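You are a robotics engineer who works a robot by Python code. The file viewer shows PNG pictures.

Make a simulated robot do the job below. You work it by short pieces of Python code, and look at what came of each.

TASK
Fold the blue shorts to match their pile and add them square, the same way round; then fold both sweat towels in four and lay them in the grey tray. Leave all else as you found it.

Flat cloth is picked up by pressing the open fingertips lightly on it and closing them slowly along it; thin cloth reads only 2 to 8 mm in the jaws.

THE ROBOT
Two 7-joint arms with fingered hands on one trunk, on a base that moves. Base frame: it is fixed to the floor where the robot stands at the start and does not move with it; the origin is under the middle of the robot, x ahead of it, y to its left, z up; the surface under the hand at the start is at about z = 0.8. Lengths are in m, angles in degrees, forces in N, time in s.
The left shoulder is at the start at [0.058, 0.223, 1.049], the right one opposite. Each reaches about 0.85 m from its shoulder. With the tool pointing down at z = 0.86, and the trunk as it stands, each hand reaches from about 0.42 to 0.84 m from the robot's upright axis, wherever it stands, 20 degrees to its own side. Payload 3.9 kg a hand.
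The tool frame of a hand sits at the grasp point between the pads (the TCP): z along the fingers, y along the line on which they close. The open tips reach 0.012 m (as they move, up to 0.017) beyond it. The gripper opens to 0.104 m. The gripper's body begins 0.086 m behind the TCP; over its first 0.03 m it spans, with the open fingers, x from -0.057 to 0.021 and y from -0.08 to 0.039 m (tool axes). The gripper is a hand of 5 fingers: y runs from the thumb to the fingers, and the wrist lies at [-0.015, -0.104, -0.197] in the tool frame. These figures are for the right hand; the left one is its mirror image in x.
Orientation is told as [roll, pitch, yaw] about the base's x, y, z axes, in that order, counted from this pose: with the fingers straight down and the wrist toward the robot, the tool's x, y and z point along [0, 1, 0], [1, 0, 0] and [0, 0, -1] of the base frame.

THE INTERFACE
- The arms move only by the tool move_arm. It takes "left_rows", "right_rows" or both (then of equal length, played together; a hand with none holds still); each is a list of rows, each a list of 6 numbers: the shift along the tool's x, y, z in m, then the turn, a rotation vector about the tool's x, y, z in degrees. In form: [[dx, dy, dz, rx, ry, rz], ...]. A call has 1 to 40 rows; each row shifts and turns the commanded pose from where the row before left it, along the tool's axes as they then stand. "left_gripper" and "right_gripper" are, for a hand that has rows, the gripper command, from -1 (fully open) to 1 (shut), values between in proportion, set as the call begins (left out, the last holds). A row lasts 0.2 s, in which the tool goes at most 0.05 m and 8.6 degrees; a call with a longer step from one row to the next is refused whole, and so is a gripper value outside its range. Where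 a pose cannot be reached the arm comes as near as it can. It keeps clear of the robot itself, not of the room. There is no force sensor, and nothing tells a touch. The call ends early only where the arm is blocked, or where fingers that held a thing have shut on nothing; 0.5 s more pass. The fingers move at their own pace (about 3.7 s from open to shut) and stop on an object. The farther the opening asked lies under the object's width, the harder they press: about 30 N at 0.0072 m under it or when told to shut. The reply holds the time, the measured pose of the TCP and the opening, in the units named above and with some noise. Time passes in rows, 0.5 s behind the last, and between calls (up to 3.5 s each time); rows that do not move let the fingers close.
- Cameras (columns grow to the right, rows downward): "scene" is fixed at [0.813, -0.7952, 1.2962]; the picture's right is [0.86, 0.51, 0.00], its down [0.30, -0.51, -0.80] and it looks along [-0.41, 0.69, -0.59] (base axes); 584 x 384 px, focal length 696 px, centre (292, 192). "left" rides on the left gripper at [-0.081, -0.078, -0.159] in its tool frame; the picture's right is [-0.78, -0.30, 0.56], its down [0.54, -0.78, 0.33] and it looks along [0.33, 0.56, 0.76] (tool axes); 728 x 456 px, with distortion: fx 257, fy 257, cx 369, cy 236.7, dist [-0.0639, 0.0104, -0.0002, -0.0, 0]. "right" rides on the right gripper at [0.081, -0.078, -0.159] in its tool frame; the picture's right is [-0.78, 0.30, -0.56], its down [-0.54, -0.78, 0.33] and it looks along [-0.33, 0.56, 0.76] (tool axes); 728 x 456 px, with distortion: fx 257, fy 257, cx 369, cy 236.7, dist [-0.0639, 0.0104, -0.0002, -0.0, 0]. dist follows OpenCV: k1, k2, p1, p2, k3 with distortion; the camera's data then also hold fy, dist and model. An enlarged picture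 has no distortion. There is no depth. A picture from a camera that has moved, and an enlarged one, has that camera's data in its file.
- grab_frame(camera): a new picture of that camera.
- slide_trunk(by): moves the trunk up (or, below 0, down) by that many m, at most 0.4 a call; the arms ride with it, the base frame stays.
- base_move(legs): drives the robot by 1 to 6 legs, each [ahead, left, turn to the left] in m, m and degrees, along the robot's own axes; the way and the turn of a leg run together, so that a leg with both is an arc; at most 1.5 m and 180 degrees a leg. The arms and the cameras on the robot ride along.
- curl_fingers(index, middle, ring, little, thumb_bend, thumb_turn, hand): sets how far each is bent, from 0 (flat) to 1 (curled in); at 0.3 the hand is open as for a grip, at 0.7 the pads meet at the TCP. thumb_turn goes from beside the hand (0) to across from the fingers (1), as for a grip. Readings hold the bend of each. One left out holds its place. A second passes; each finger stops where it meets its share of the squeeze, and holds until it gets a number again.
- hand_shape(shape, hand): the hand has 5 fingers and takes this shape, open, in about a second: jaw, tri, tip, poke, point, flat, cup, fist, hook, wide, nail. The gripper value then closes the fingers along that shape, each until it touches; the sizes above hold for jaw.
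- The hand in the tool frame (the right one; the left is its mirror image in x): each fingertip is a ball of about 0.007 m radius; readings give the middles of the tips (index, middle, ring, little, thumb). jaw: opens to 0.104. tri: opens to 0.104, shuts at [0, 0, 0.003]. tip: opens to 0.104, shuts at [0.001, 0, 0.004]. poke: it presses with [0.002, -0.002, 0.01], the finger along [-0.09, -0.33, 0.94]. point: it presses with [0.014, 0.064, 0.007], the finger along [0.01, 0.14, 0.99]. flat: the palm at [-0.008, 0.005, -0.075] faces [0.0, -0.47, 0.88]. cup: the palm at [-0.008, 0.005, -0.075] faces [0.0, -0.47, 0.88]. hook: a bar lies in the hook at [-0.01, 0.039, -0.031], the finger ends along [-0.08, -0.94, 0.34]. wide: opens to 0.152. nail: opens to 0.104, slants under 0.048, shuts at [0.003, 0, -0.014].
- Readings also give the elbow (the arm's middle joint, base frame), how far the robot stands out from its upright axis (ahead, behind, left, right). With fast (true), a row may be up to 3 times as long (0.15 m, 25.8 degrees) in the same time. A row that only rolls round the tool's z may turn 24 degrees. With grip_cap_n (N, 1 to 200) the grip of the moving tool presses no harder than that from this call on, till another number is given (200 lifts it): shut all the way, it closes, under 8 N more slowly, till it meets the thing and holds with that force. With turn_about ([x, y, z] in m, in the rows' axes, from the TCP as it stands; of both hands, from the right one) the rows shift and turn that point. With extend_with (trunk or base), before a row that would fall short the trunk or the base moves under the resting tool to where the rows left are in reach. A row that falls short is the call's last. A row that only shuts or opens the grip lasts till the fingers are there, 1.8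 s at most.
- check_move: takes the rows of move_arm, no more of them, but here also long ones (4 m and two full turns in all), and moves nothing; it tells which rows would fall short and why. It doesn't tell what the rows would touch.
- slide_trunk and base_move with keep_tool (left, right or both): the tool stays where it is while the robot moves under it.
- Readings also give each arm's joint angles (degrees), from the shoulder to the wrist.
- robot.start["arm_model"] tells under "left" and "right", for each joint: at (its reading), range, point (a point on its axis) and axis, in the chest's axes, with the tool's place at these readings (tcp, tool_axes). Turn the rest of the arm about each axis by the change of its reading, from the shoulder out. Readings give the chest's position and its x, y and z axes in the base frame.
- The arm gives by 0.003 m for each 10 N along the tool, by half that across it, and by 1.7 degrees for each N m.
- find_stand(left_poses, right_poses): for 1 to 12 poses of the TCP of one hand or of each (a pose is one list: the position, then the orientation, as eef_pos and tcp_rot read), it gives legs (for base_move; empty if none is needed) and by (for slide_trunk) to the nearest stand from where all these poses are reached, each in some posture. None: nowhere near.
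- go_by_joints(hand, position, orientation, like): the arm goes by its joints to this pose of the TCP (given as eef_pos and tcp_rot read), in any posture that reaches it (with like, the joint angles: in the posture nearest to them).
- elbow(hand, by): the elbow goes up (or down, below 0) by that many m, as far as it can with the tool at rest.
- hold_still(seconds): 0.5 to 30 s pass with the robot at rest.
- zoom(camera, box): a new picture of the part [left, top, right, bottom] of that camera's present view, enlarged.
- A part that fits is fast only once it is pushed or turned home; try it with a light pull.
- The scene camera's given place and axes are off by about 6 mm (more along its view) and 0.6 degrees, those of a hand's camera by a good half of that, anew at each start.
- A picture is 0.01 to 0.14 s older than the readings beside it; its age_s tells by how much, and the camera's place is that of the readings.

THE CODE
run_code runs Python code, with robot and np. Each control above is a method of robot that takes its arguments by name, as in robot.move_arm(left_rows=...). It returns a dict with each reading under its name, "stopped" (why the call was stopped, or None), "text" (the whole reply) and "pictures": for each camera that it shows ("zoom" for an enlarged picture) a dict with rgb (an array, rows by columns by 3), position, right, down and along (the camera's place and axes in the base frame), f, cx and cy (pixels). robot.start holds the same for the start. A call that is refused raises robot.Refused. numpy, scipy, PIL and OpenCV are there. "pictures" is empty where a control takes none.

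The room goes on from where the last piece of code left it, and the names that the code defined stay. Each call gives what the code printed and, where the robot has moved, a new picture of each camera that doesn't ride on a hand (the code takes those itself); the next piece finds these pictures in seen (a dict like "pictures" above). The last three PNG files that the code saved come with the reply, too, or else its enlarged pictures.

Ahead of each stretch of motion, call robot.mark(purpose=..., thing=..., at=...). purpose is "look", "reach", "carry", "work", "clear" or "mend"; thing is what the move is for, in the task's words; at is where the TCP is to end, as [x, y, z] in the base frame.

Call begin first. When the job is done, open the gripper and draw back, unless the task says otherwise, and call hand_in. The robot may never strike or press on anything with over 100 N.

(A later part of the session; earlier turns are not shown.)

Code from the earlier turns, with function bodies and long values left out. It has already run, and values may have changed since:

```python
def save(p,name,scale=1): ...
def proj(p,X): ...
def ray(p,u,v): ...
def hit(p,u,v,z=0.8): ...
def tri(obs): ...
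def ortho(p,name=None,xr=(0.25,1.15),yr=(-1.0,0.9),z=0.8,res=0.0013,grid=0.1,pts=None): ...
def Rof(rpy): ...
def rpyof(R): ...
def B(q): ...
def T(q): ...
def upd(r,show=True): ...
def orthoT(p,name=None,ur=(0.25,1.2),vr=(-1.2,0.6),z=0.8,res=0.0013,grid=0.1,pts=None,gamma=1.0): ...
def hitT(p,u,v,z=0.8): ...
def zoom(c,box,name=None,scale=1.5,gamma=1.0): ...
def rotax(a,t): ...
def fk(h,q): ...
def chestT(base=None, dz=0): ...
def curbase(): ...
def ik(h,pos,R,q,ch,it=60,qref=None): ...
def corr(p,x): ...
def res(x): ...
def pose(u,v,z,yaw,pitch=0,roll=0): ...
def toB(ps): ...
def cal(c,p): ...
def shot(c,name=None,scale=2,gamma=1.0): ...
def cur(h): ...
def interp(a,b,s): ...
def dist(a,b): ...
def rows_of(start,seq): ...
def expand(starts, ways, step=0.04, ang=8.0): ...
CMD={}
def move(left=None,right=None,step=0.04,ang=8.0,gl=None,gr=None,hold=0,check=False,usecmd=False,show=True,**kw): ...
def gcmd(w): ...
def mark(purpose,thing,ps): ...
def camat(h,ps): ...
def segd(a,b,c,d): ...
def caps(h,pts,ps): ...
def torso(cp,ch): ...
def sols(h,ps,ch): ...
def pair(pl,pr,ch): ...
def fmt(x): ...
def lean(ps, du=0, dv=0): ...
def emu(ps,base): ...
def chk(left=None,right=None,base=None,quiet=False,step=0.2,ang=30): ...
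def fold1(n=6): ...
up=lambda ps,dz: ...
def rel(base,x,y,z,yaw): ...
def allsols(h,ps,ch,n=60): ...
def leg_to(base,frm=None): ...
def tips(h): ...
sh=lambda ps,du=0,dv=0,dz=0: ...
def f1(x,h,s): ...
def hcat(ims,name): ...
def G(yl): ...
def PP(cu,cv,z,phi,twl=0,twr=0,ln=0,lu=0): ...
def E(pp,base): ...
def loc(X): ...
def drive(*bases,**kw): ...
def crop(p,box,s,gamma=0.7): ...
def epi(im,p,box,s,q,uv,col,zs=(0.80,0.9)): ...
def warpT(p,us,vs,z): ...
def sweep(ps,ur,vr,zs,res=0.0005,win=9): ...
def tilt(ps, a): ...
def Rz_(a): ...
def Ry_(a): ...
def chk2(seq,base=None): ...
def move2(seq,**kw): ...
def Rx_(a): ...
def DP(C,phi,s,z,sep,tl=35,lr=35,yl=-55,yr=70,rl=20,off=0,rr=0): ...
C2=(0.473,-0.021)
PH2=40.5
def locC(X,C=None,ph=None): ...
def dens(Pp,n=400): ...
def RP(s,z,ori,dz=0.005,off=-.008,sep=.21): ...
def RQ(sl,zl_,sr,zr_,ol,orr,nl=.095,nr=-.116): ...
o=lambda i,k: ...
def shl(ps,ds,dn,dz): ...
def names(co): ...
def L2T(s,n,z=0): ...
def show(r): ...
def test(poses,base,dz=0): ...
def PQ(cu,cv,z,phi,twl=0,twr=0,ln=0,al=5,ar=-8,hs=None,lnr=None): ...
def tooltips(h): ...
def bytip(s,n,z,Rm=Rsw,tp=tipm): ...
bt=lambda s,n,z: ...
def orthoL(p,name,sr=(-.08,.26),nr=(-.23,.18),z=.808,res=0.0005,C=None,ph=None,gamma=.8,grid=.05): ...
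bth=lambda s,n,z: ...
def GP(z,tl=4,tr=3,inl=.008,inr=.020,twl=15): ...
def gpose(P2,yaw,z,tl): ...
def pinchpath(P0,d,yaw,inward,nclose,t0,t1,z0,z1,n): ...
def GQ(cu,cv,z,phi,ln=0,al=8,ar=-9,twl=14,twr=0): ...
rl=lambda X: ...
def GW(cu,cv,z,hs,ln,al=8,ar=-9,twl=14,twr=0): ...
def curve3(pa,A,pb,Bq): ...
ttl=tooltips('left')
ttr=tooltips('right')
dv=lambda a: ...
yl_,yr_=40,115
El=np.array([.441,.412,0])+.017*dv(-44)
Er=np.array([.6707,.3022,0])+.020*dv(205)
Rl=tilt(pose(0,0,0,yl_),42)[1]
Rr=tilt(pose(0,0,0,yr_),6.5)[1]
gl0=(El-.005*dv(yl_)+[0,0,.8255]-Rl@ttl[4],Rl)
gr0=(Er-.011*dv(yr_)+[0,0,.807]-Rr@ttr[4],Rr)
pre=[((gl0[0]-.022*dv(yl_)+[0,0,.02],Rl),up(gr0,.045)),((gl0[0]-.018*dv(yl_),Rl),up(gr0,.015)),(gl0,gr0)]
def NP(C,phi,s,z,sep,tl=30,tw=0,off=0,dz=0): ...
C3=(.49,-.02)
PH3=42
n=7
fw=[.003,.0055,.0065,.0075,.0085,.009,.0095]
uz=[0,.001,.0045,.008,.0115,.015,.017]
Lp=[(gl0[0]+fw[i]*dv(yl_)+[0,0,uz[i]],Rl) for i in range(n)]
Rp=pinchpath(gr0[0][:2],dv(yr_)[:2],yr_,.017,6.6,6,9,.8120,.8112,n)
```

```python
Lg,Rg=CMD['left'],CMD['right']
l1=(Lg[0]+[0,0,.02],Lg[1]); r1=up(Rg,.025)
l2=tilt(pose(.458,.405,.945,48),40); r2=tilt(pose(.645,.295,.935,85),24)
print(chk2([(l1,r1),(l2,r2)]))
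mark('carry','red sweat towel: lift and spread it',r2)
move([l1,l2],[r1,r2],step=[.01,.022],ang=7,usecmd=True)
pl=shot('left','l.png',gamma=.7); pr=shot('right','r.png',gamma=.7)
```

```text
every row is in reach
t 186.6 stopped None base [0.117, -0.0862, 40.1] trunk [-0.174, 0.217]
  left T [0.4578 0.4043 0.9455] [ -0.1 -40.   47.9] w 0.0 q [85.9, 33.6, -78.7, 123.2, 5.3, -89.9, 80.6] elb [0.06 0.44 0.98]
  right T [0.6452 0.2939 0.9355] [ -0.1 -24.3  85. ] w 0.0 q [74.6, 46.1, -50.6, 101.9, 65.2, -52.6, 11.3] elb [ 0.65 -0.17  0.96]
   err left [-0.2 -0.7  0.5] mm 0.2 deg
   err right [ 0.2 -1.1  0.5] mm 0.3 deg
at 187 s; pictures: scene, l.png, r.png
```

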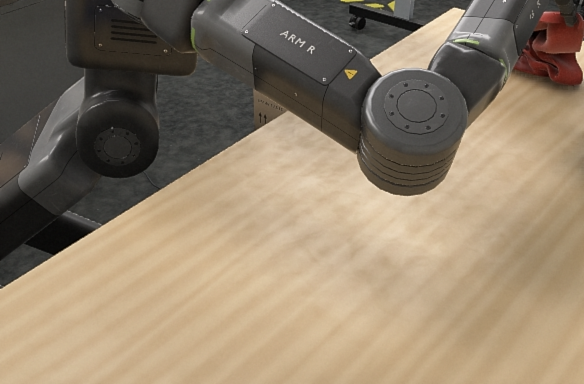

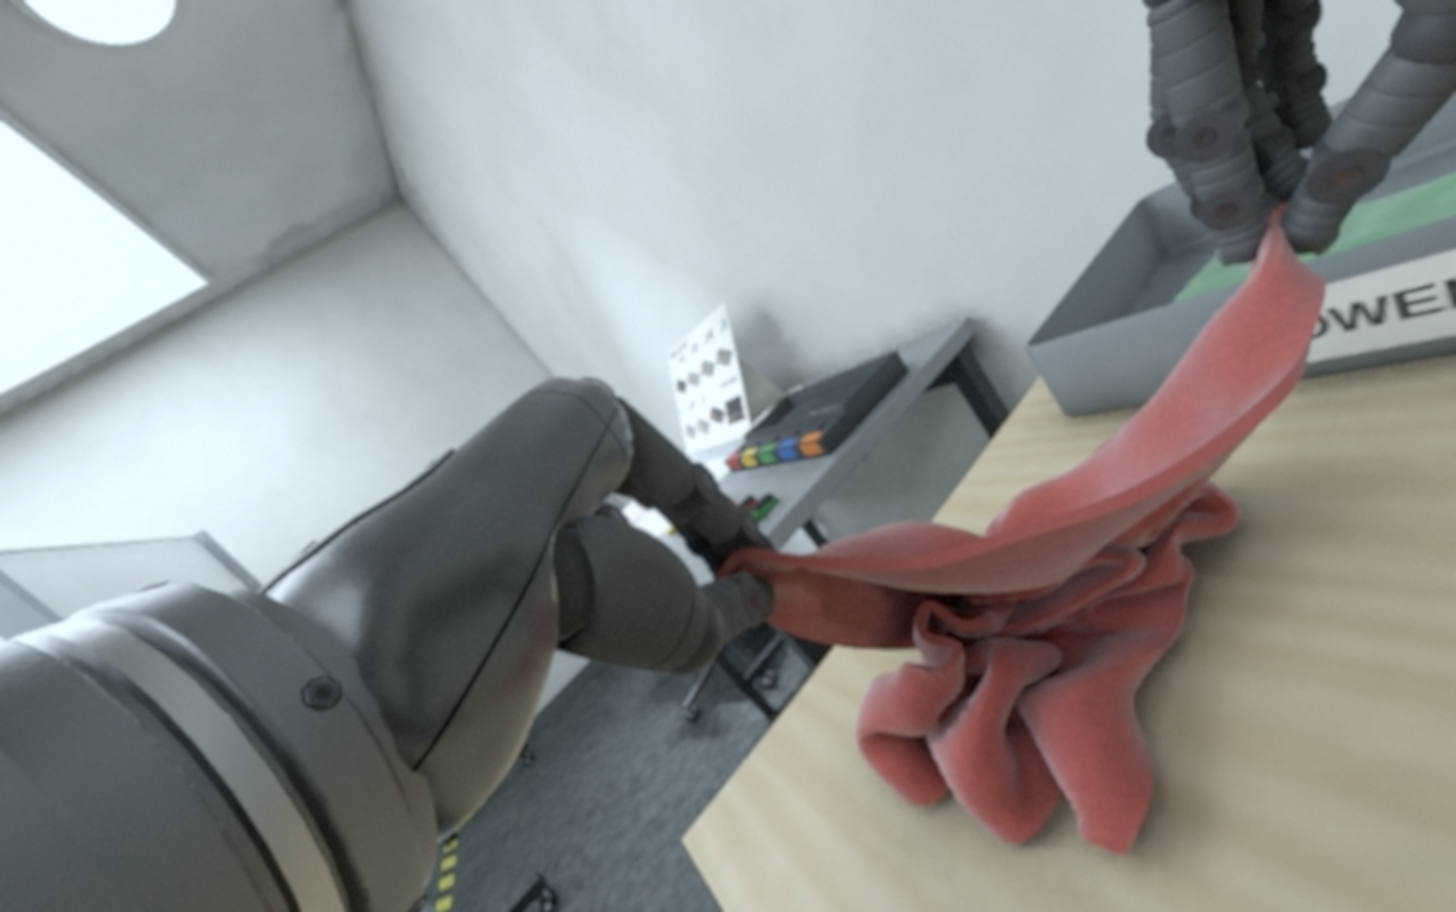

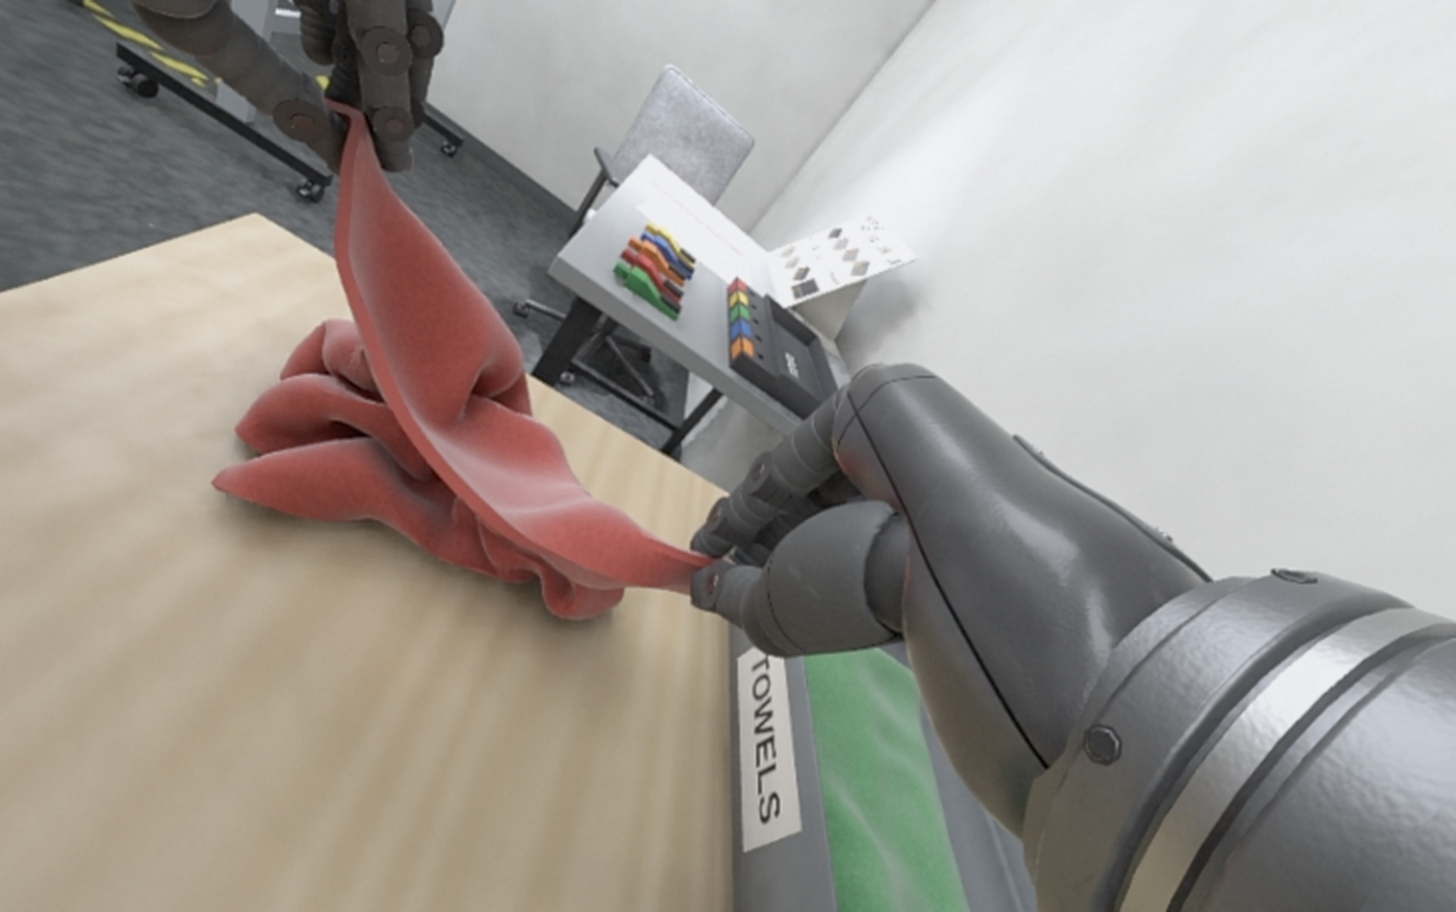

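```python
BD=(0.10,-0.37,42)
top=NP(C3,PH3,.0,1.295,.252,48,6)
seqL=[NP((.525,.338),55,0,1.09,.238,38,8),E(top,BD)]
t=chk2(seqL); print(t)
if t.startswith('every'):
    move2(seqL,step=[.033,.038],ang=7,usecmd=True)
    pl=shot('left','l.png',gamma=.7); pr=shot('right','r.png',gamma=.7)
```

```text
every row is in reach
t 189.6 stopped None base [0.117, -0.0862, 40.1] trunk [-0.174, 0.217]
  left T [0.3855 0.4017 1.2958] [  0.3 -48.3  41.7] w 0.0 q [120.1, 34.7, -51.1, 109.7, 44.7, -92.4, 52.8] elb [0.04 0.43 1.16]
  right T [0.5724 0.2313 1.2952] [ -0.3 -48.1  53.9] w 0.0 q [114.6, 30.5, -43.0, 109.9, 40.1, -97.3, 47.7] elb [ 0.63 -0.08  1.14]
   err left [-1.3 -0.8  0.8] mm 0.4 deg
   err right [-1.1 -2.   0.2] mm 0.3 deg
at 190 s; pictures: scene, l.png, r.png
```

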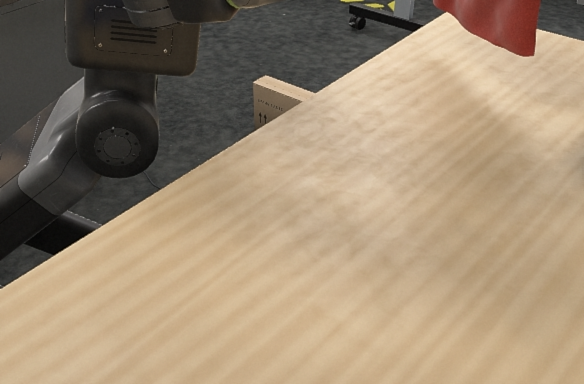

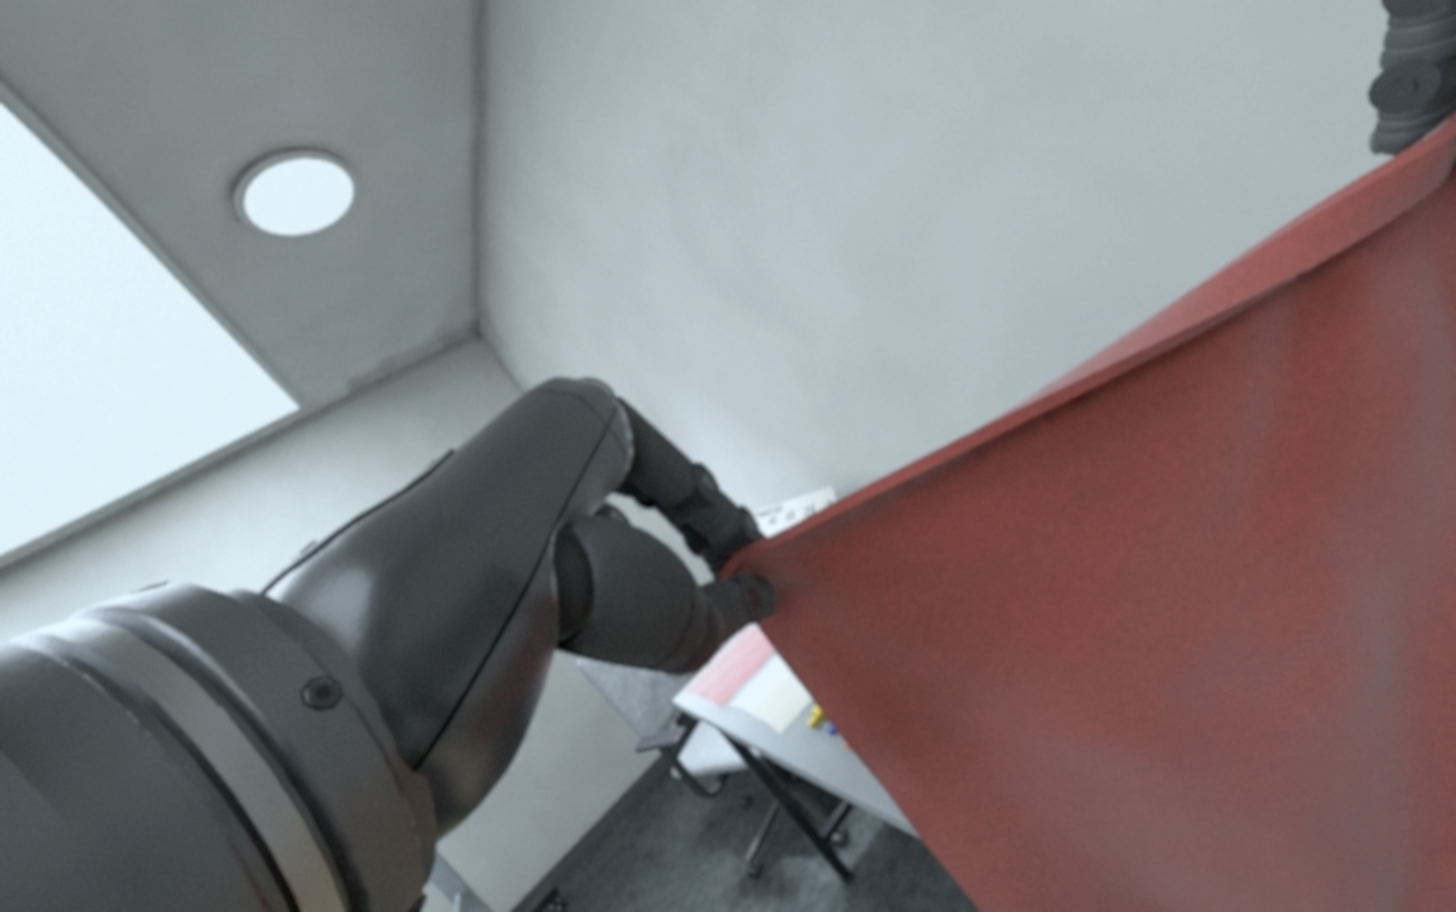

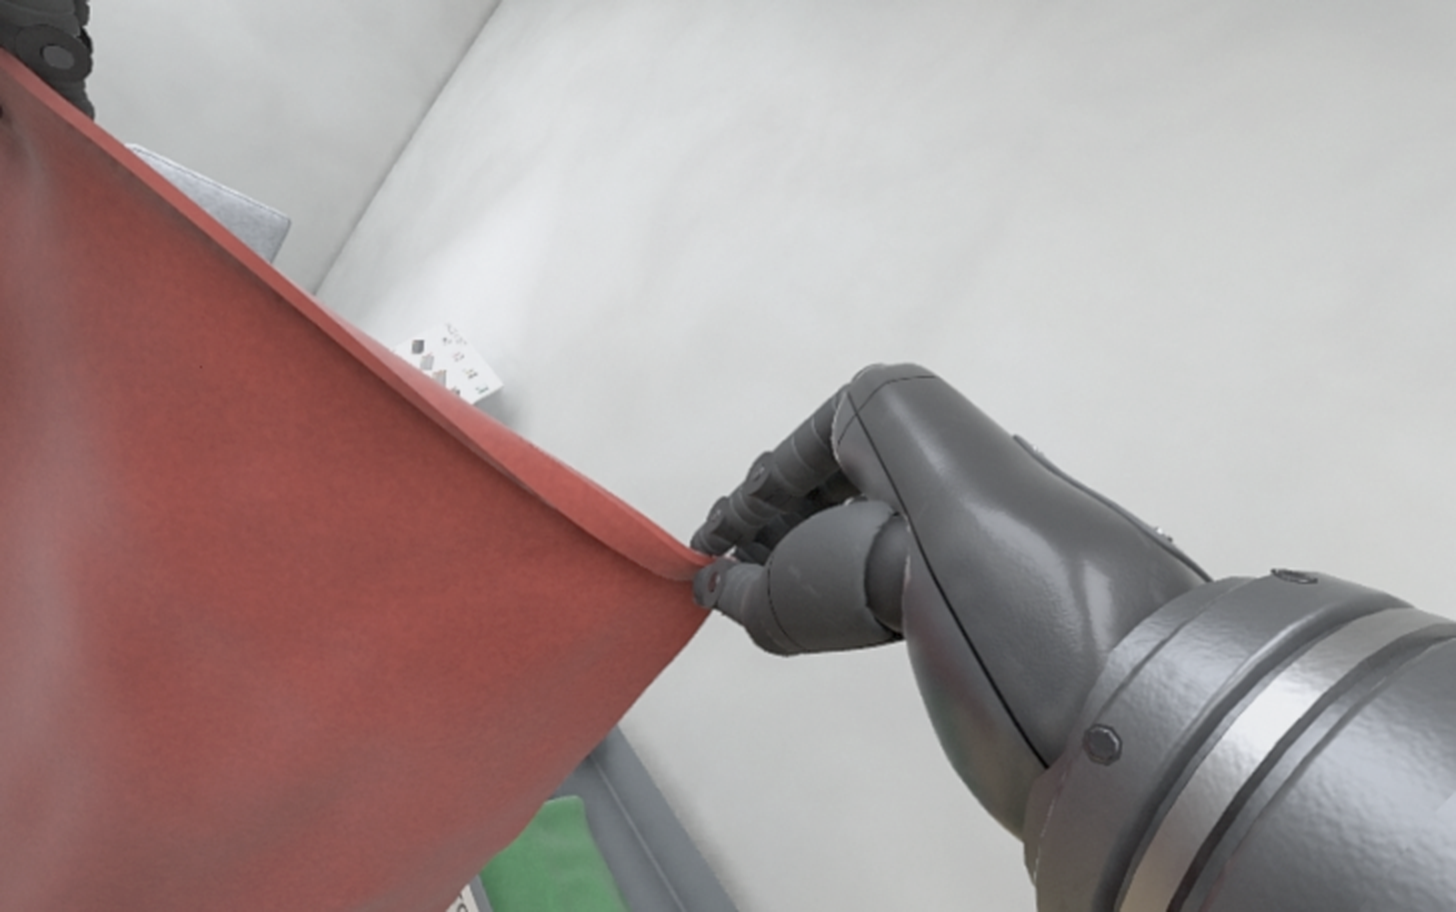

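```python
mark('carry','red sweat towel: to the free table for folding',top[1])
drive(BD)
ps=shot('scene','s.png'); pl=shot('left',None); pr=shot('right',None)
print(cur('left')[0]-top[0][0],cur('right')[0]-top[1][0])
```

```text
t 193.0 stopped None base [0.051, -0.379, 34.6] trunk [-0.173, 0.218]
  left T [0.404  0.0747 1.2955] [  0.  -48.1  36.3] w 0.0 q [120.1, 34.6, -51.0, 109.6, 44.8, -92.5, 52.9] elb [0.07 0.13 1.16]
  right T [ 0.5733 -0.1134  1.295 ] [ -0.3 -48.1  48.3] w 0.0 q [114.5, 30.5, -43.0, 109.9, 40.1, -97.2, 47.7] elb [ 0.6  -0.43  1.14]
base T [ 0.101 -0.369 42.3  ]
[-0.00165636  0.00107225  0.0005    ] [-0.00104566  0.00022319  0.        ]
at 194 s; pictures: scene, s.png
```

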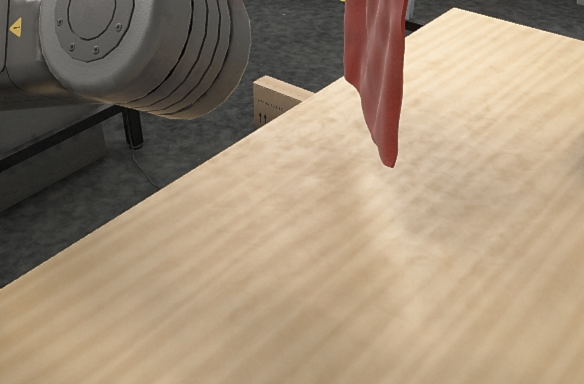

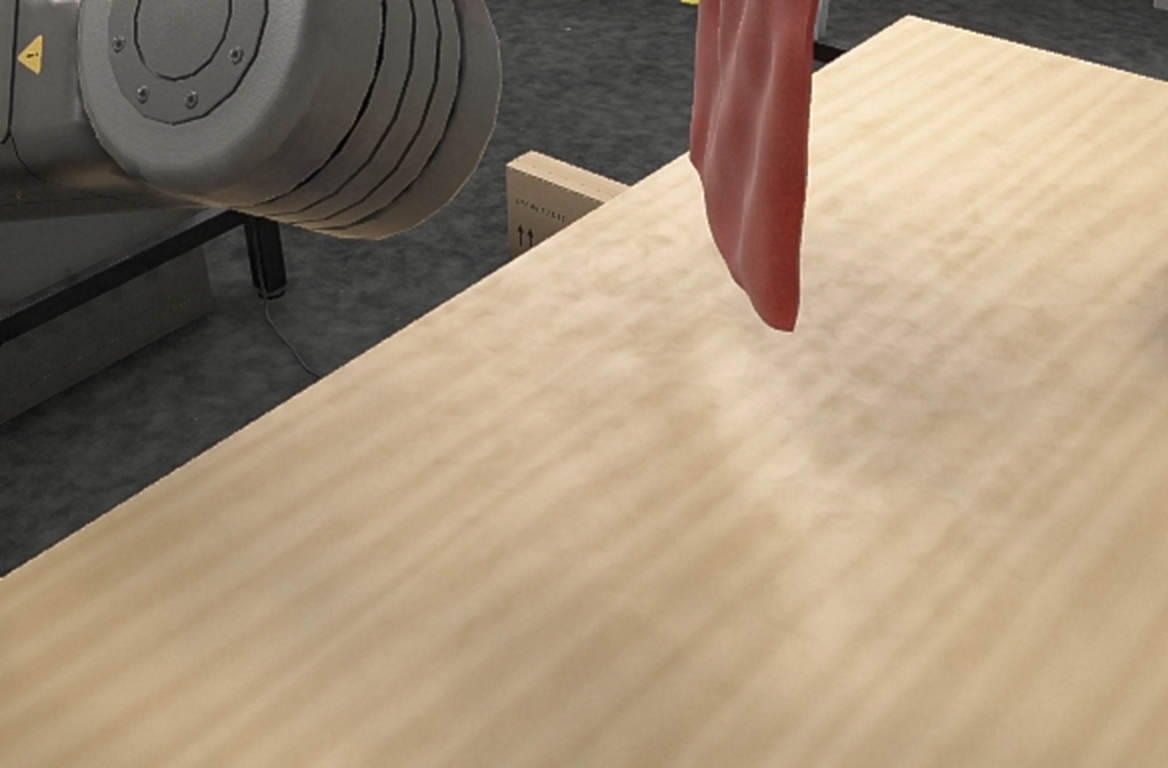

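```python
C2old,PH2old=C2,PH2
C2,PH2=C3,PH3
for q in [(793,331),(692,162)]:
    print([locC(hitT(ps,q[0]/2,q[1]/2,z)).tolist() for z in(.85,.86,.87,.88)])
zs=cal('scene',zoom('scene',[320,0,440,180],'zs.png',scale=2.5,gamma=0.7))
zr=cal('right',zoom('right',[290,230,410,340],'zr.png',scale=1.5,gamma=0.6))
zl=cal('left',zoom('left',[320,230,440,340],'zl.png',scale=1.5,gamma=0.6))
```

```text
[[0.041, -0.104, 0.05], [0.037, -0.118, 0.06], [0.033, -0.133, 0.07], [0.03, -0.148, 0.08]]
[[0.01, 0.114, 0.05], [0.007, 0.095, 0.06], [0.004, 0.075, 0.07], [0.001, 0.056, 0.08]]
at 198 s; pictures: zs.png, zr.png, zl.png
```

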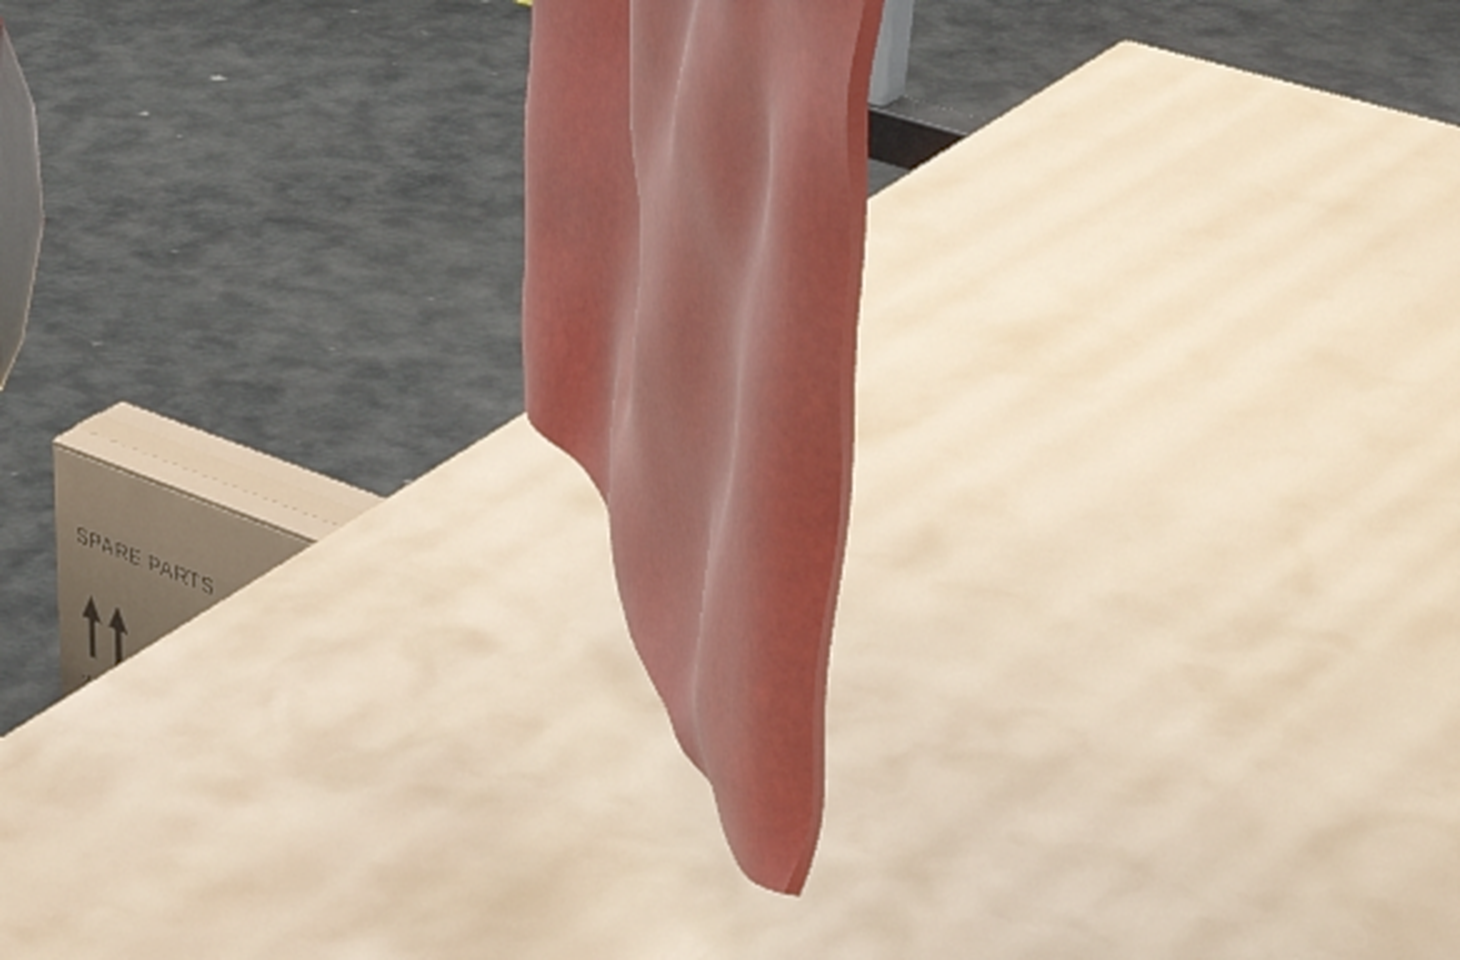

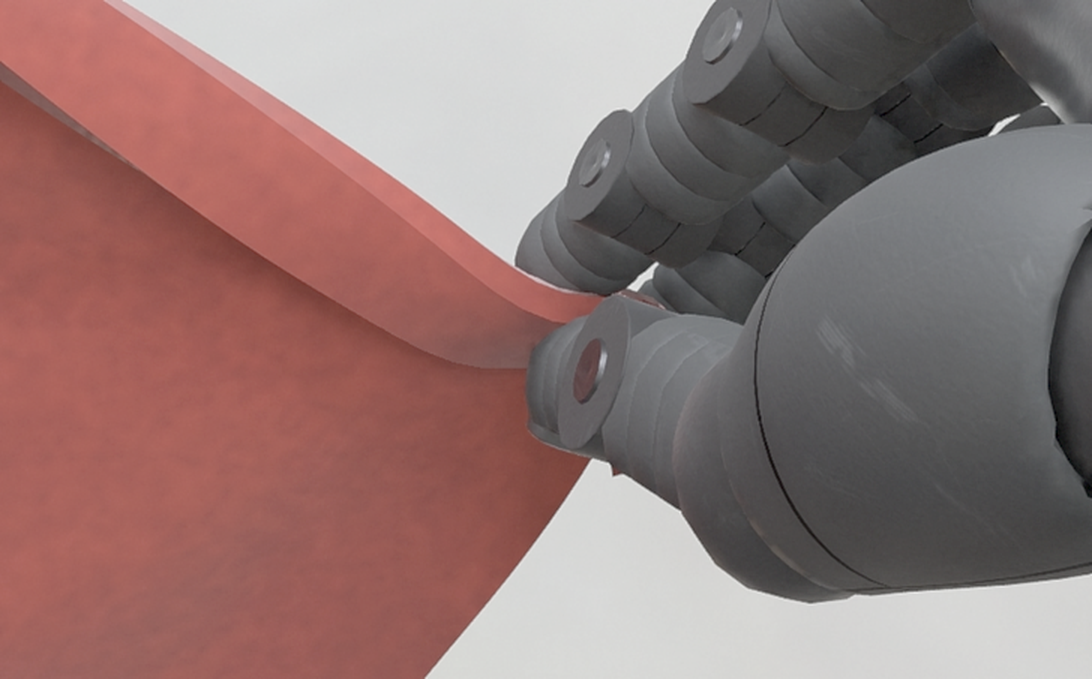

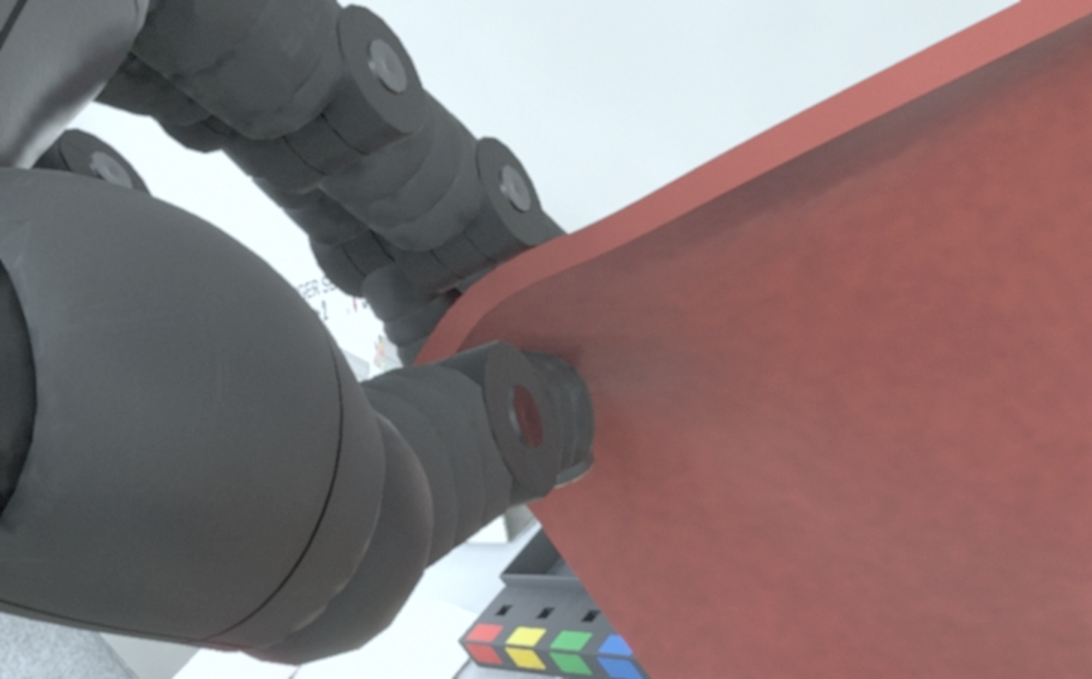

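```python
def RD(s,z,tl,sep=.254,off=0,dz=.005,tw=6,ph=None,C=None): return NP(C3 if C is None else C,PH3 if ph is None else ph,s,z,sep,tl,tw,off,dz)
dr=[RD(-.025,1.255,44),RD(-.025,1.222,42),RD(.04,1.198,40),RD(.115,1.13,36),RD(.20,1.045,32)]
t=chk2(dr+[RD(.25,1.02,32),RD(.14,.92,36),RD(.05,.83,36)]); print(t)
if t.startswith('every'):
    mark('work','red sweat towel: first fold',RD(.05,.83,36)[1])
    move2(dr,step=[.02,.014,.02,.025,.025],ang=6,usecmd=True)
    ps=shot('scene','s.png'); pl=shot('left','l.png',gamma=.7); pr=shot('right','r.png',gamma=.7)
```

```text
every row is in reach
t 202.5 stopped None base [0.051, -0.3789, 34.6] trunk [-0.173, 0.218]
  left T [0.5538 0.2062 1.0502] [  0.2 -32.1  35.9] w 0.0 q [96.1, 29.7, -62.8, 85.9, 34.5, -65.4, 47.8] elb [0.11 0.14 1.04]
  right T [0.724  0.0154 1.0402] [ -0.1 -32.3  48.1] w 0.0 q [89.2, 28.4, -53.9, 87.5, 30.1, -67.8, 42.9] elb [ 0.6  -0.41  1.01]
   err left [ 0.1 -2.   0.2] mm 0.2 deg
   err right [ 0.4 -4.   0.2] mm 0.3 deg
at 204 s; pictures: scene, s.png, l.png, r.png
```

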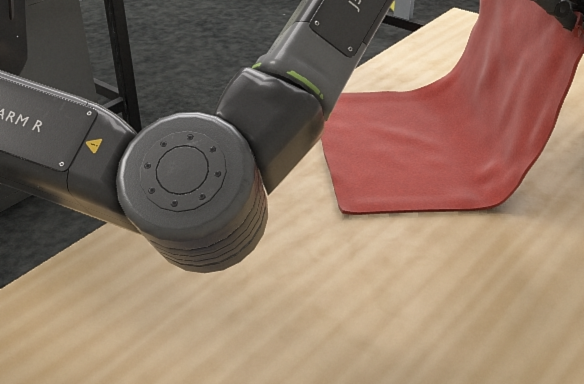

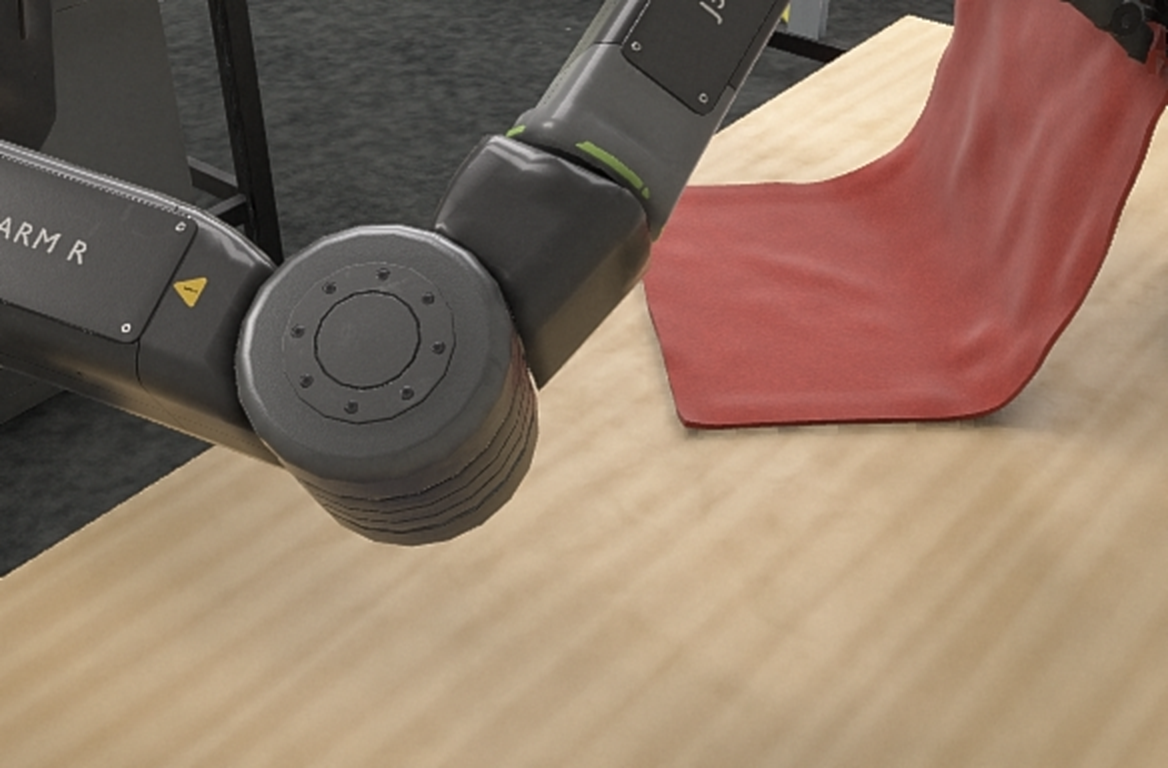

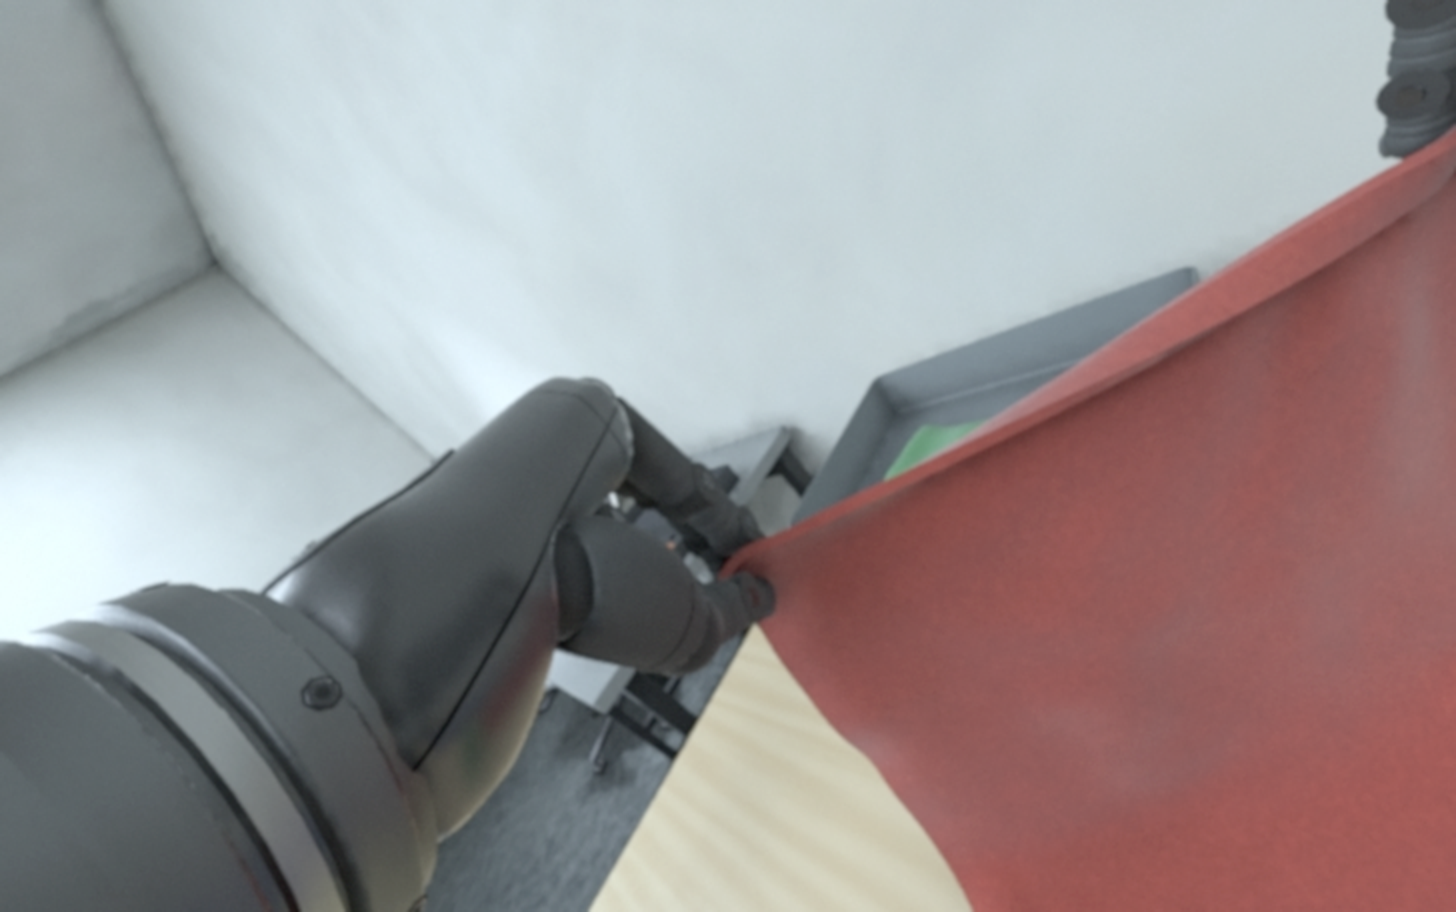

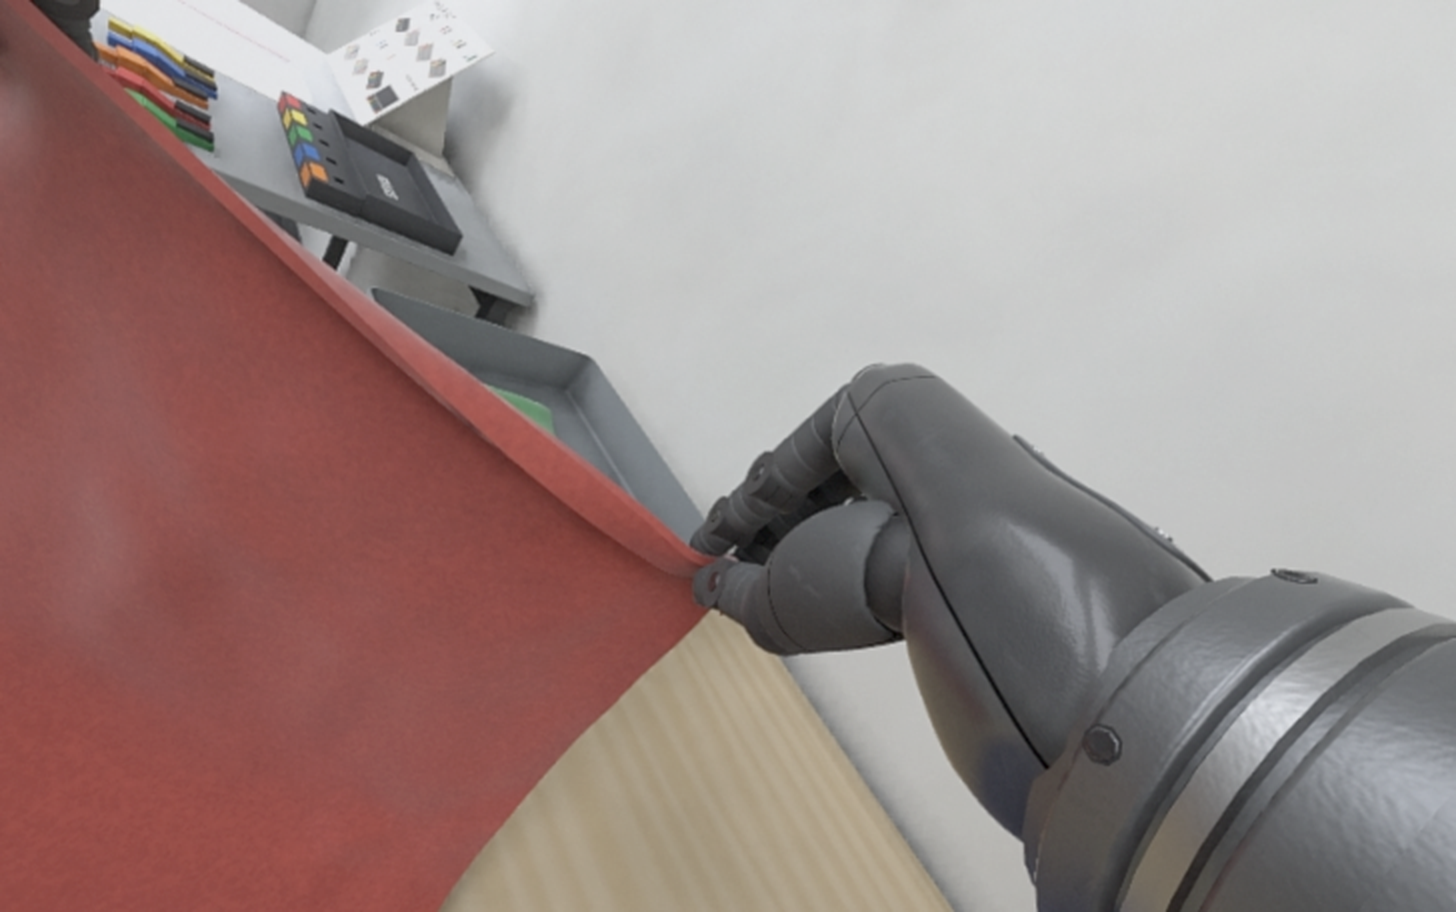

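```python
zs=cal('scene',zoom('scene',[300,70,540,230],'zs.png',scale=2,gamma=0.8))
orthoL(zs,'o1.png',z=.803,grid=.05)
for q in [(685,425),(665,350),(645,283),(800,423),(950,417),(690,186),(810,182)]: print(q,locC(hitT(ps,q[0]/2,q[1]/2,.802)))
```

```text
(685, 425) [-0.023 -0.127  0.002]
(665, 350) [-0.026 -0.049  0.002]
(645, 283) [-0.031  0.032  0.002]
(800, 423) [ 0.045 -0.13   0.002]
(950, 417) [ 0.135 -0.129  0.002]
(690, 186) [0.018 0.169 0.002]
(810, 182) [0.111 0.17  0.002]
at 207 s; pictures: zs.png, o1.png
```

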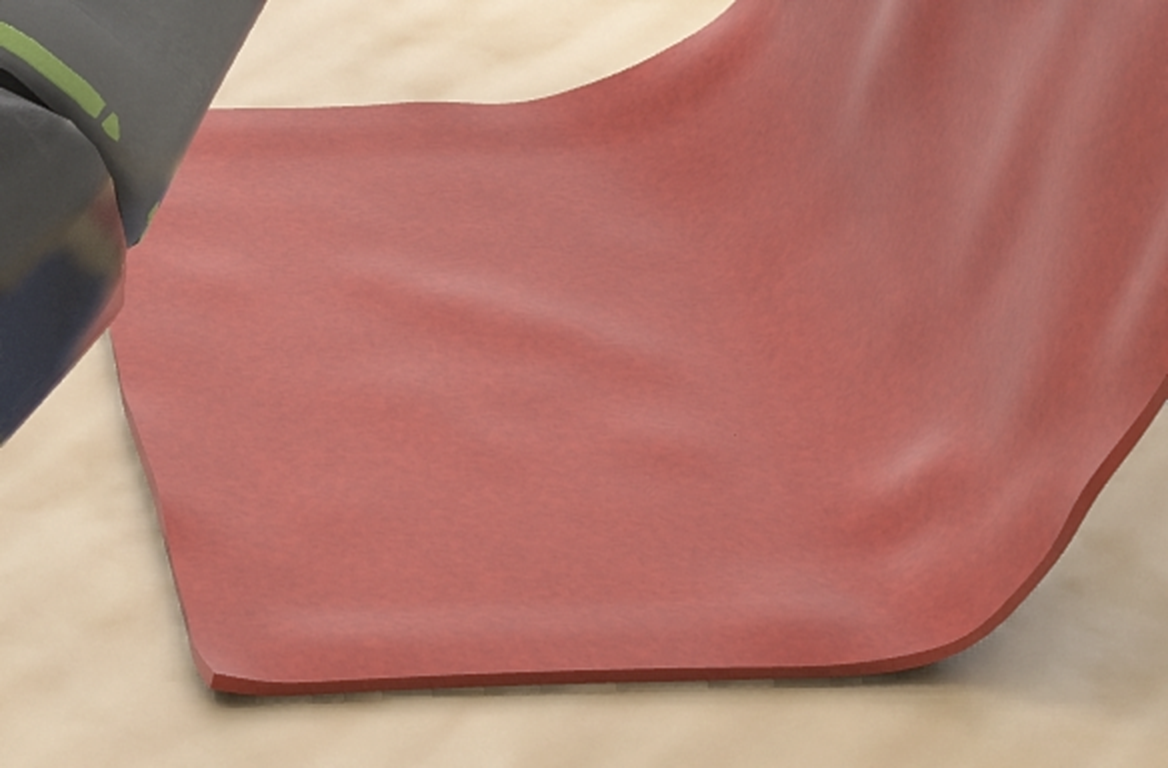

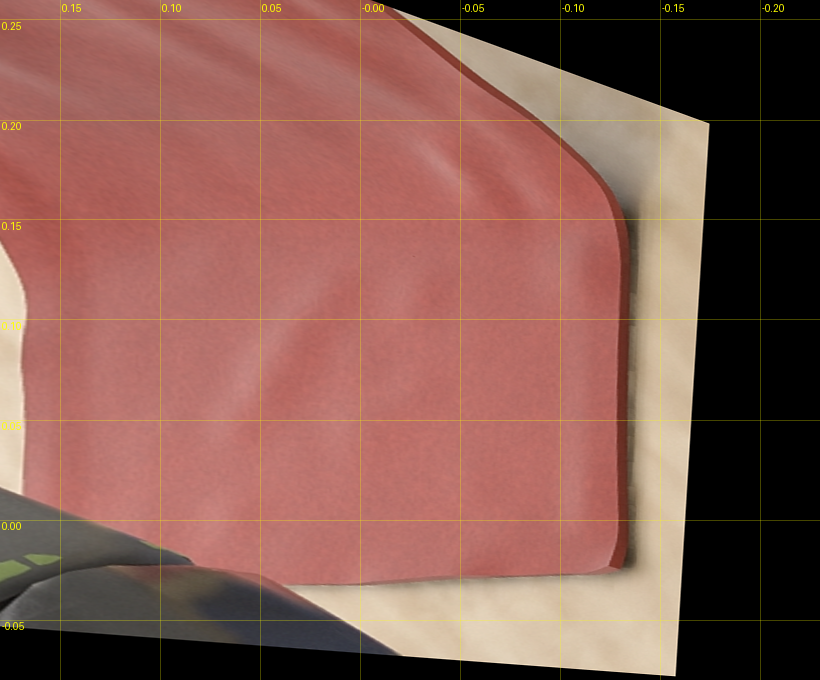

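```python
def RE(s,z,tl,off=.019,ds=.004,dz=.005,sep=.252,tw=6):
    l,r=NP(C3,PH3,s,.8+z,sep,tl,tw,off,dz); d=Rz_(PH3)@[ds,0,0]
    return (l[0]-d,l[1]),(r[0]+d,r[1])
bk=[RE(.192,.205,33,.017),RE(.148,.178,35),RE(.09,.122,38),RE(.036,.067,40,dz=.004)]
fin=[RE(.002,.033,38,ds=.007,dz=.001)]
t=chk2(bk+fin); print(t)
if t.startswith('every'):
    mark('work','red sweat towel: first fold',fin[0][1])
    move2(bk,step=[.02,.024,.026,.022],ang=6,usecmd=True)
    ps=shot('scene','s.png'); pl=shot('left','l.png',gamma=.7); pr=shot('right','r.png',gamma=.7)
```

```text
every row is in reach
t 214.0 stopped None base [0.051, -0.3789, 34.6] trunk [-0.173, 0.218]
  left T [0.4162 0.1075 0.872 ] [ -0.  -40.2  36. ] w 0.0 q [63.2, 49.7, -68.3, 128.7, -5.5, -69.6, 76.0] elb [-0.03  0.13  0.92]
  right T [ 0.5919 -0.0777  0.8633] [ -0.4 -40.2  48.1] w 0.0 q [56.8, 41.1, -62.3, 125.9, -8.8, -72.3, 69.5] elb [ 0.57 -0.52  0.88]
   err left [-0.5 -1.6  1. ] mm 0.2 deg
   err right [ 0.6 -4.9  0.3] mm 0.4 deg
at 214 s; pictures: scene, s.png, l.png, r.png
```

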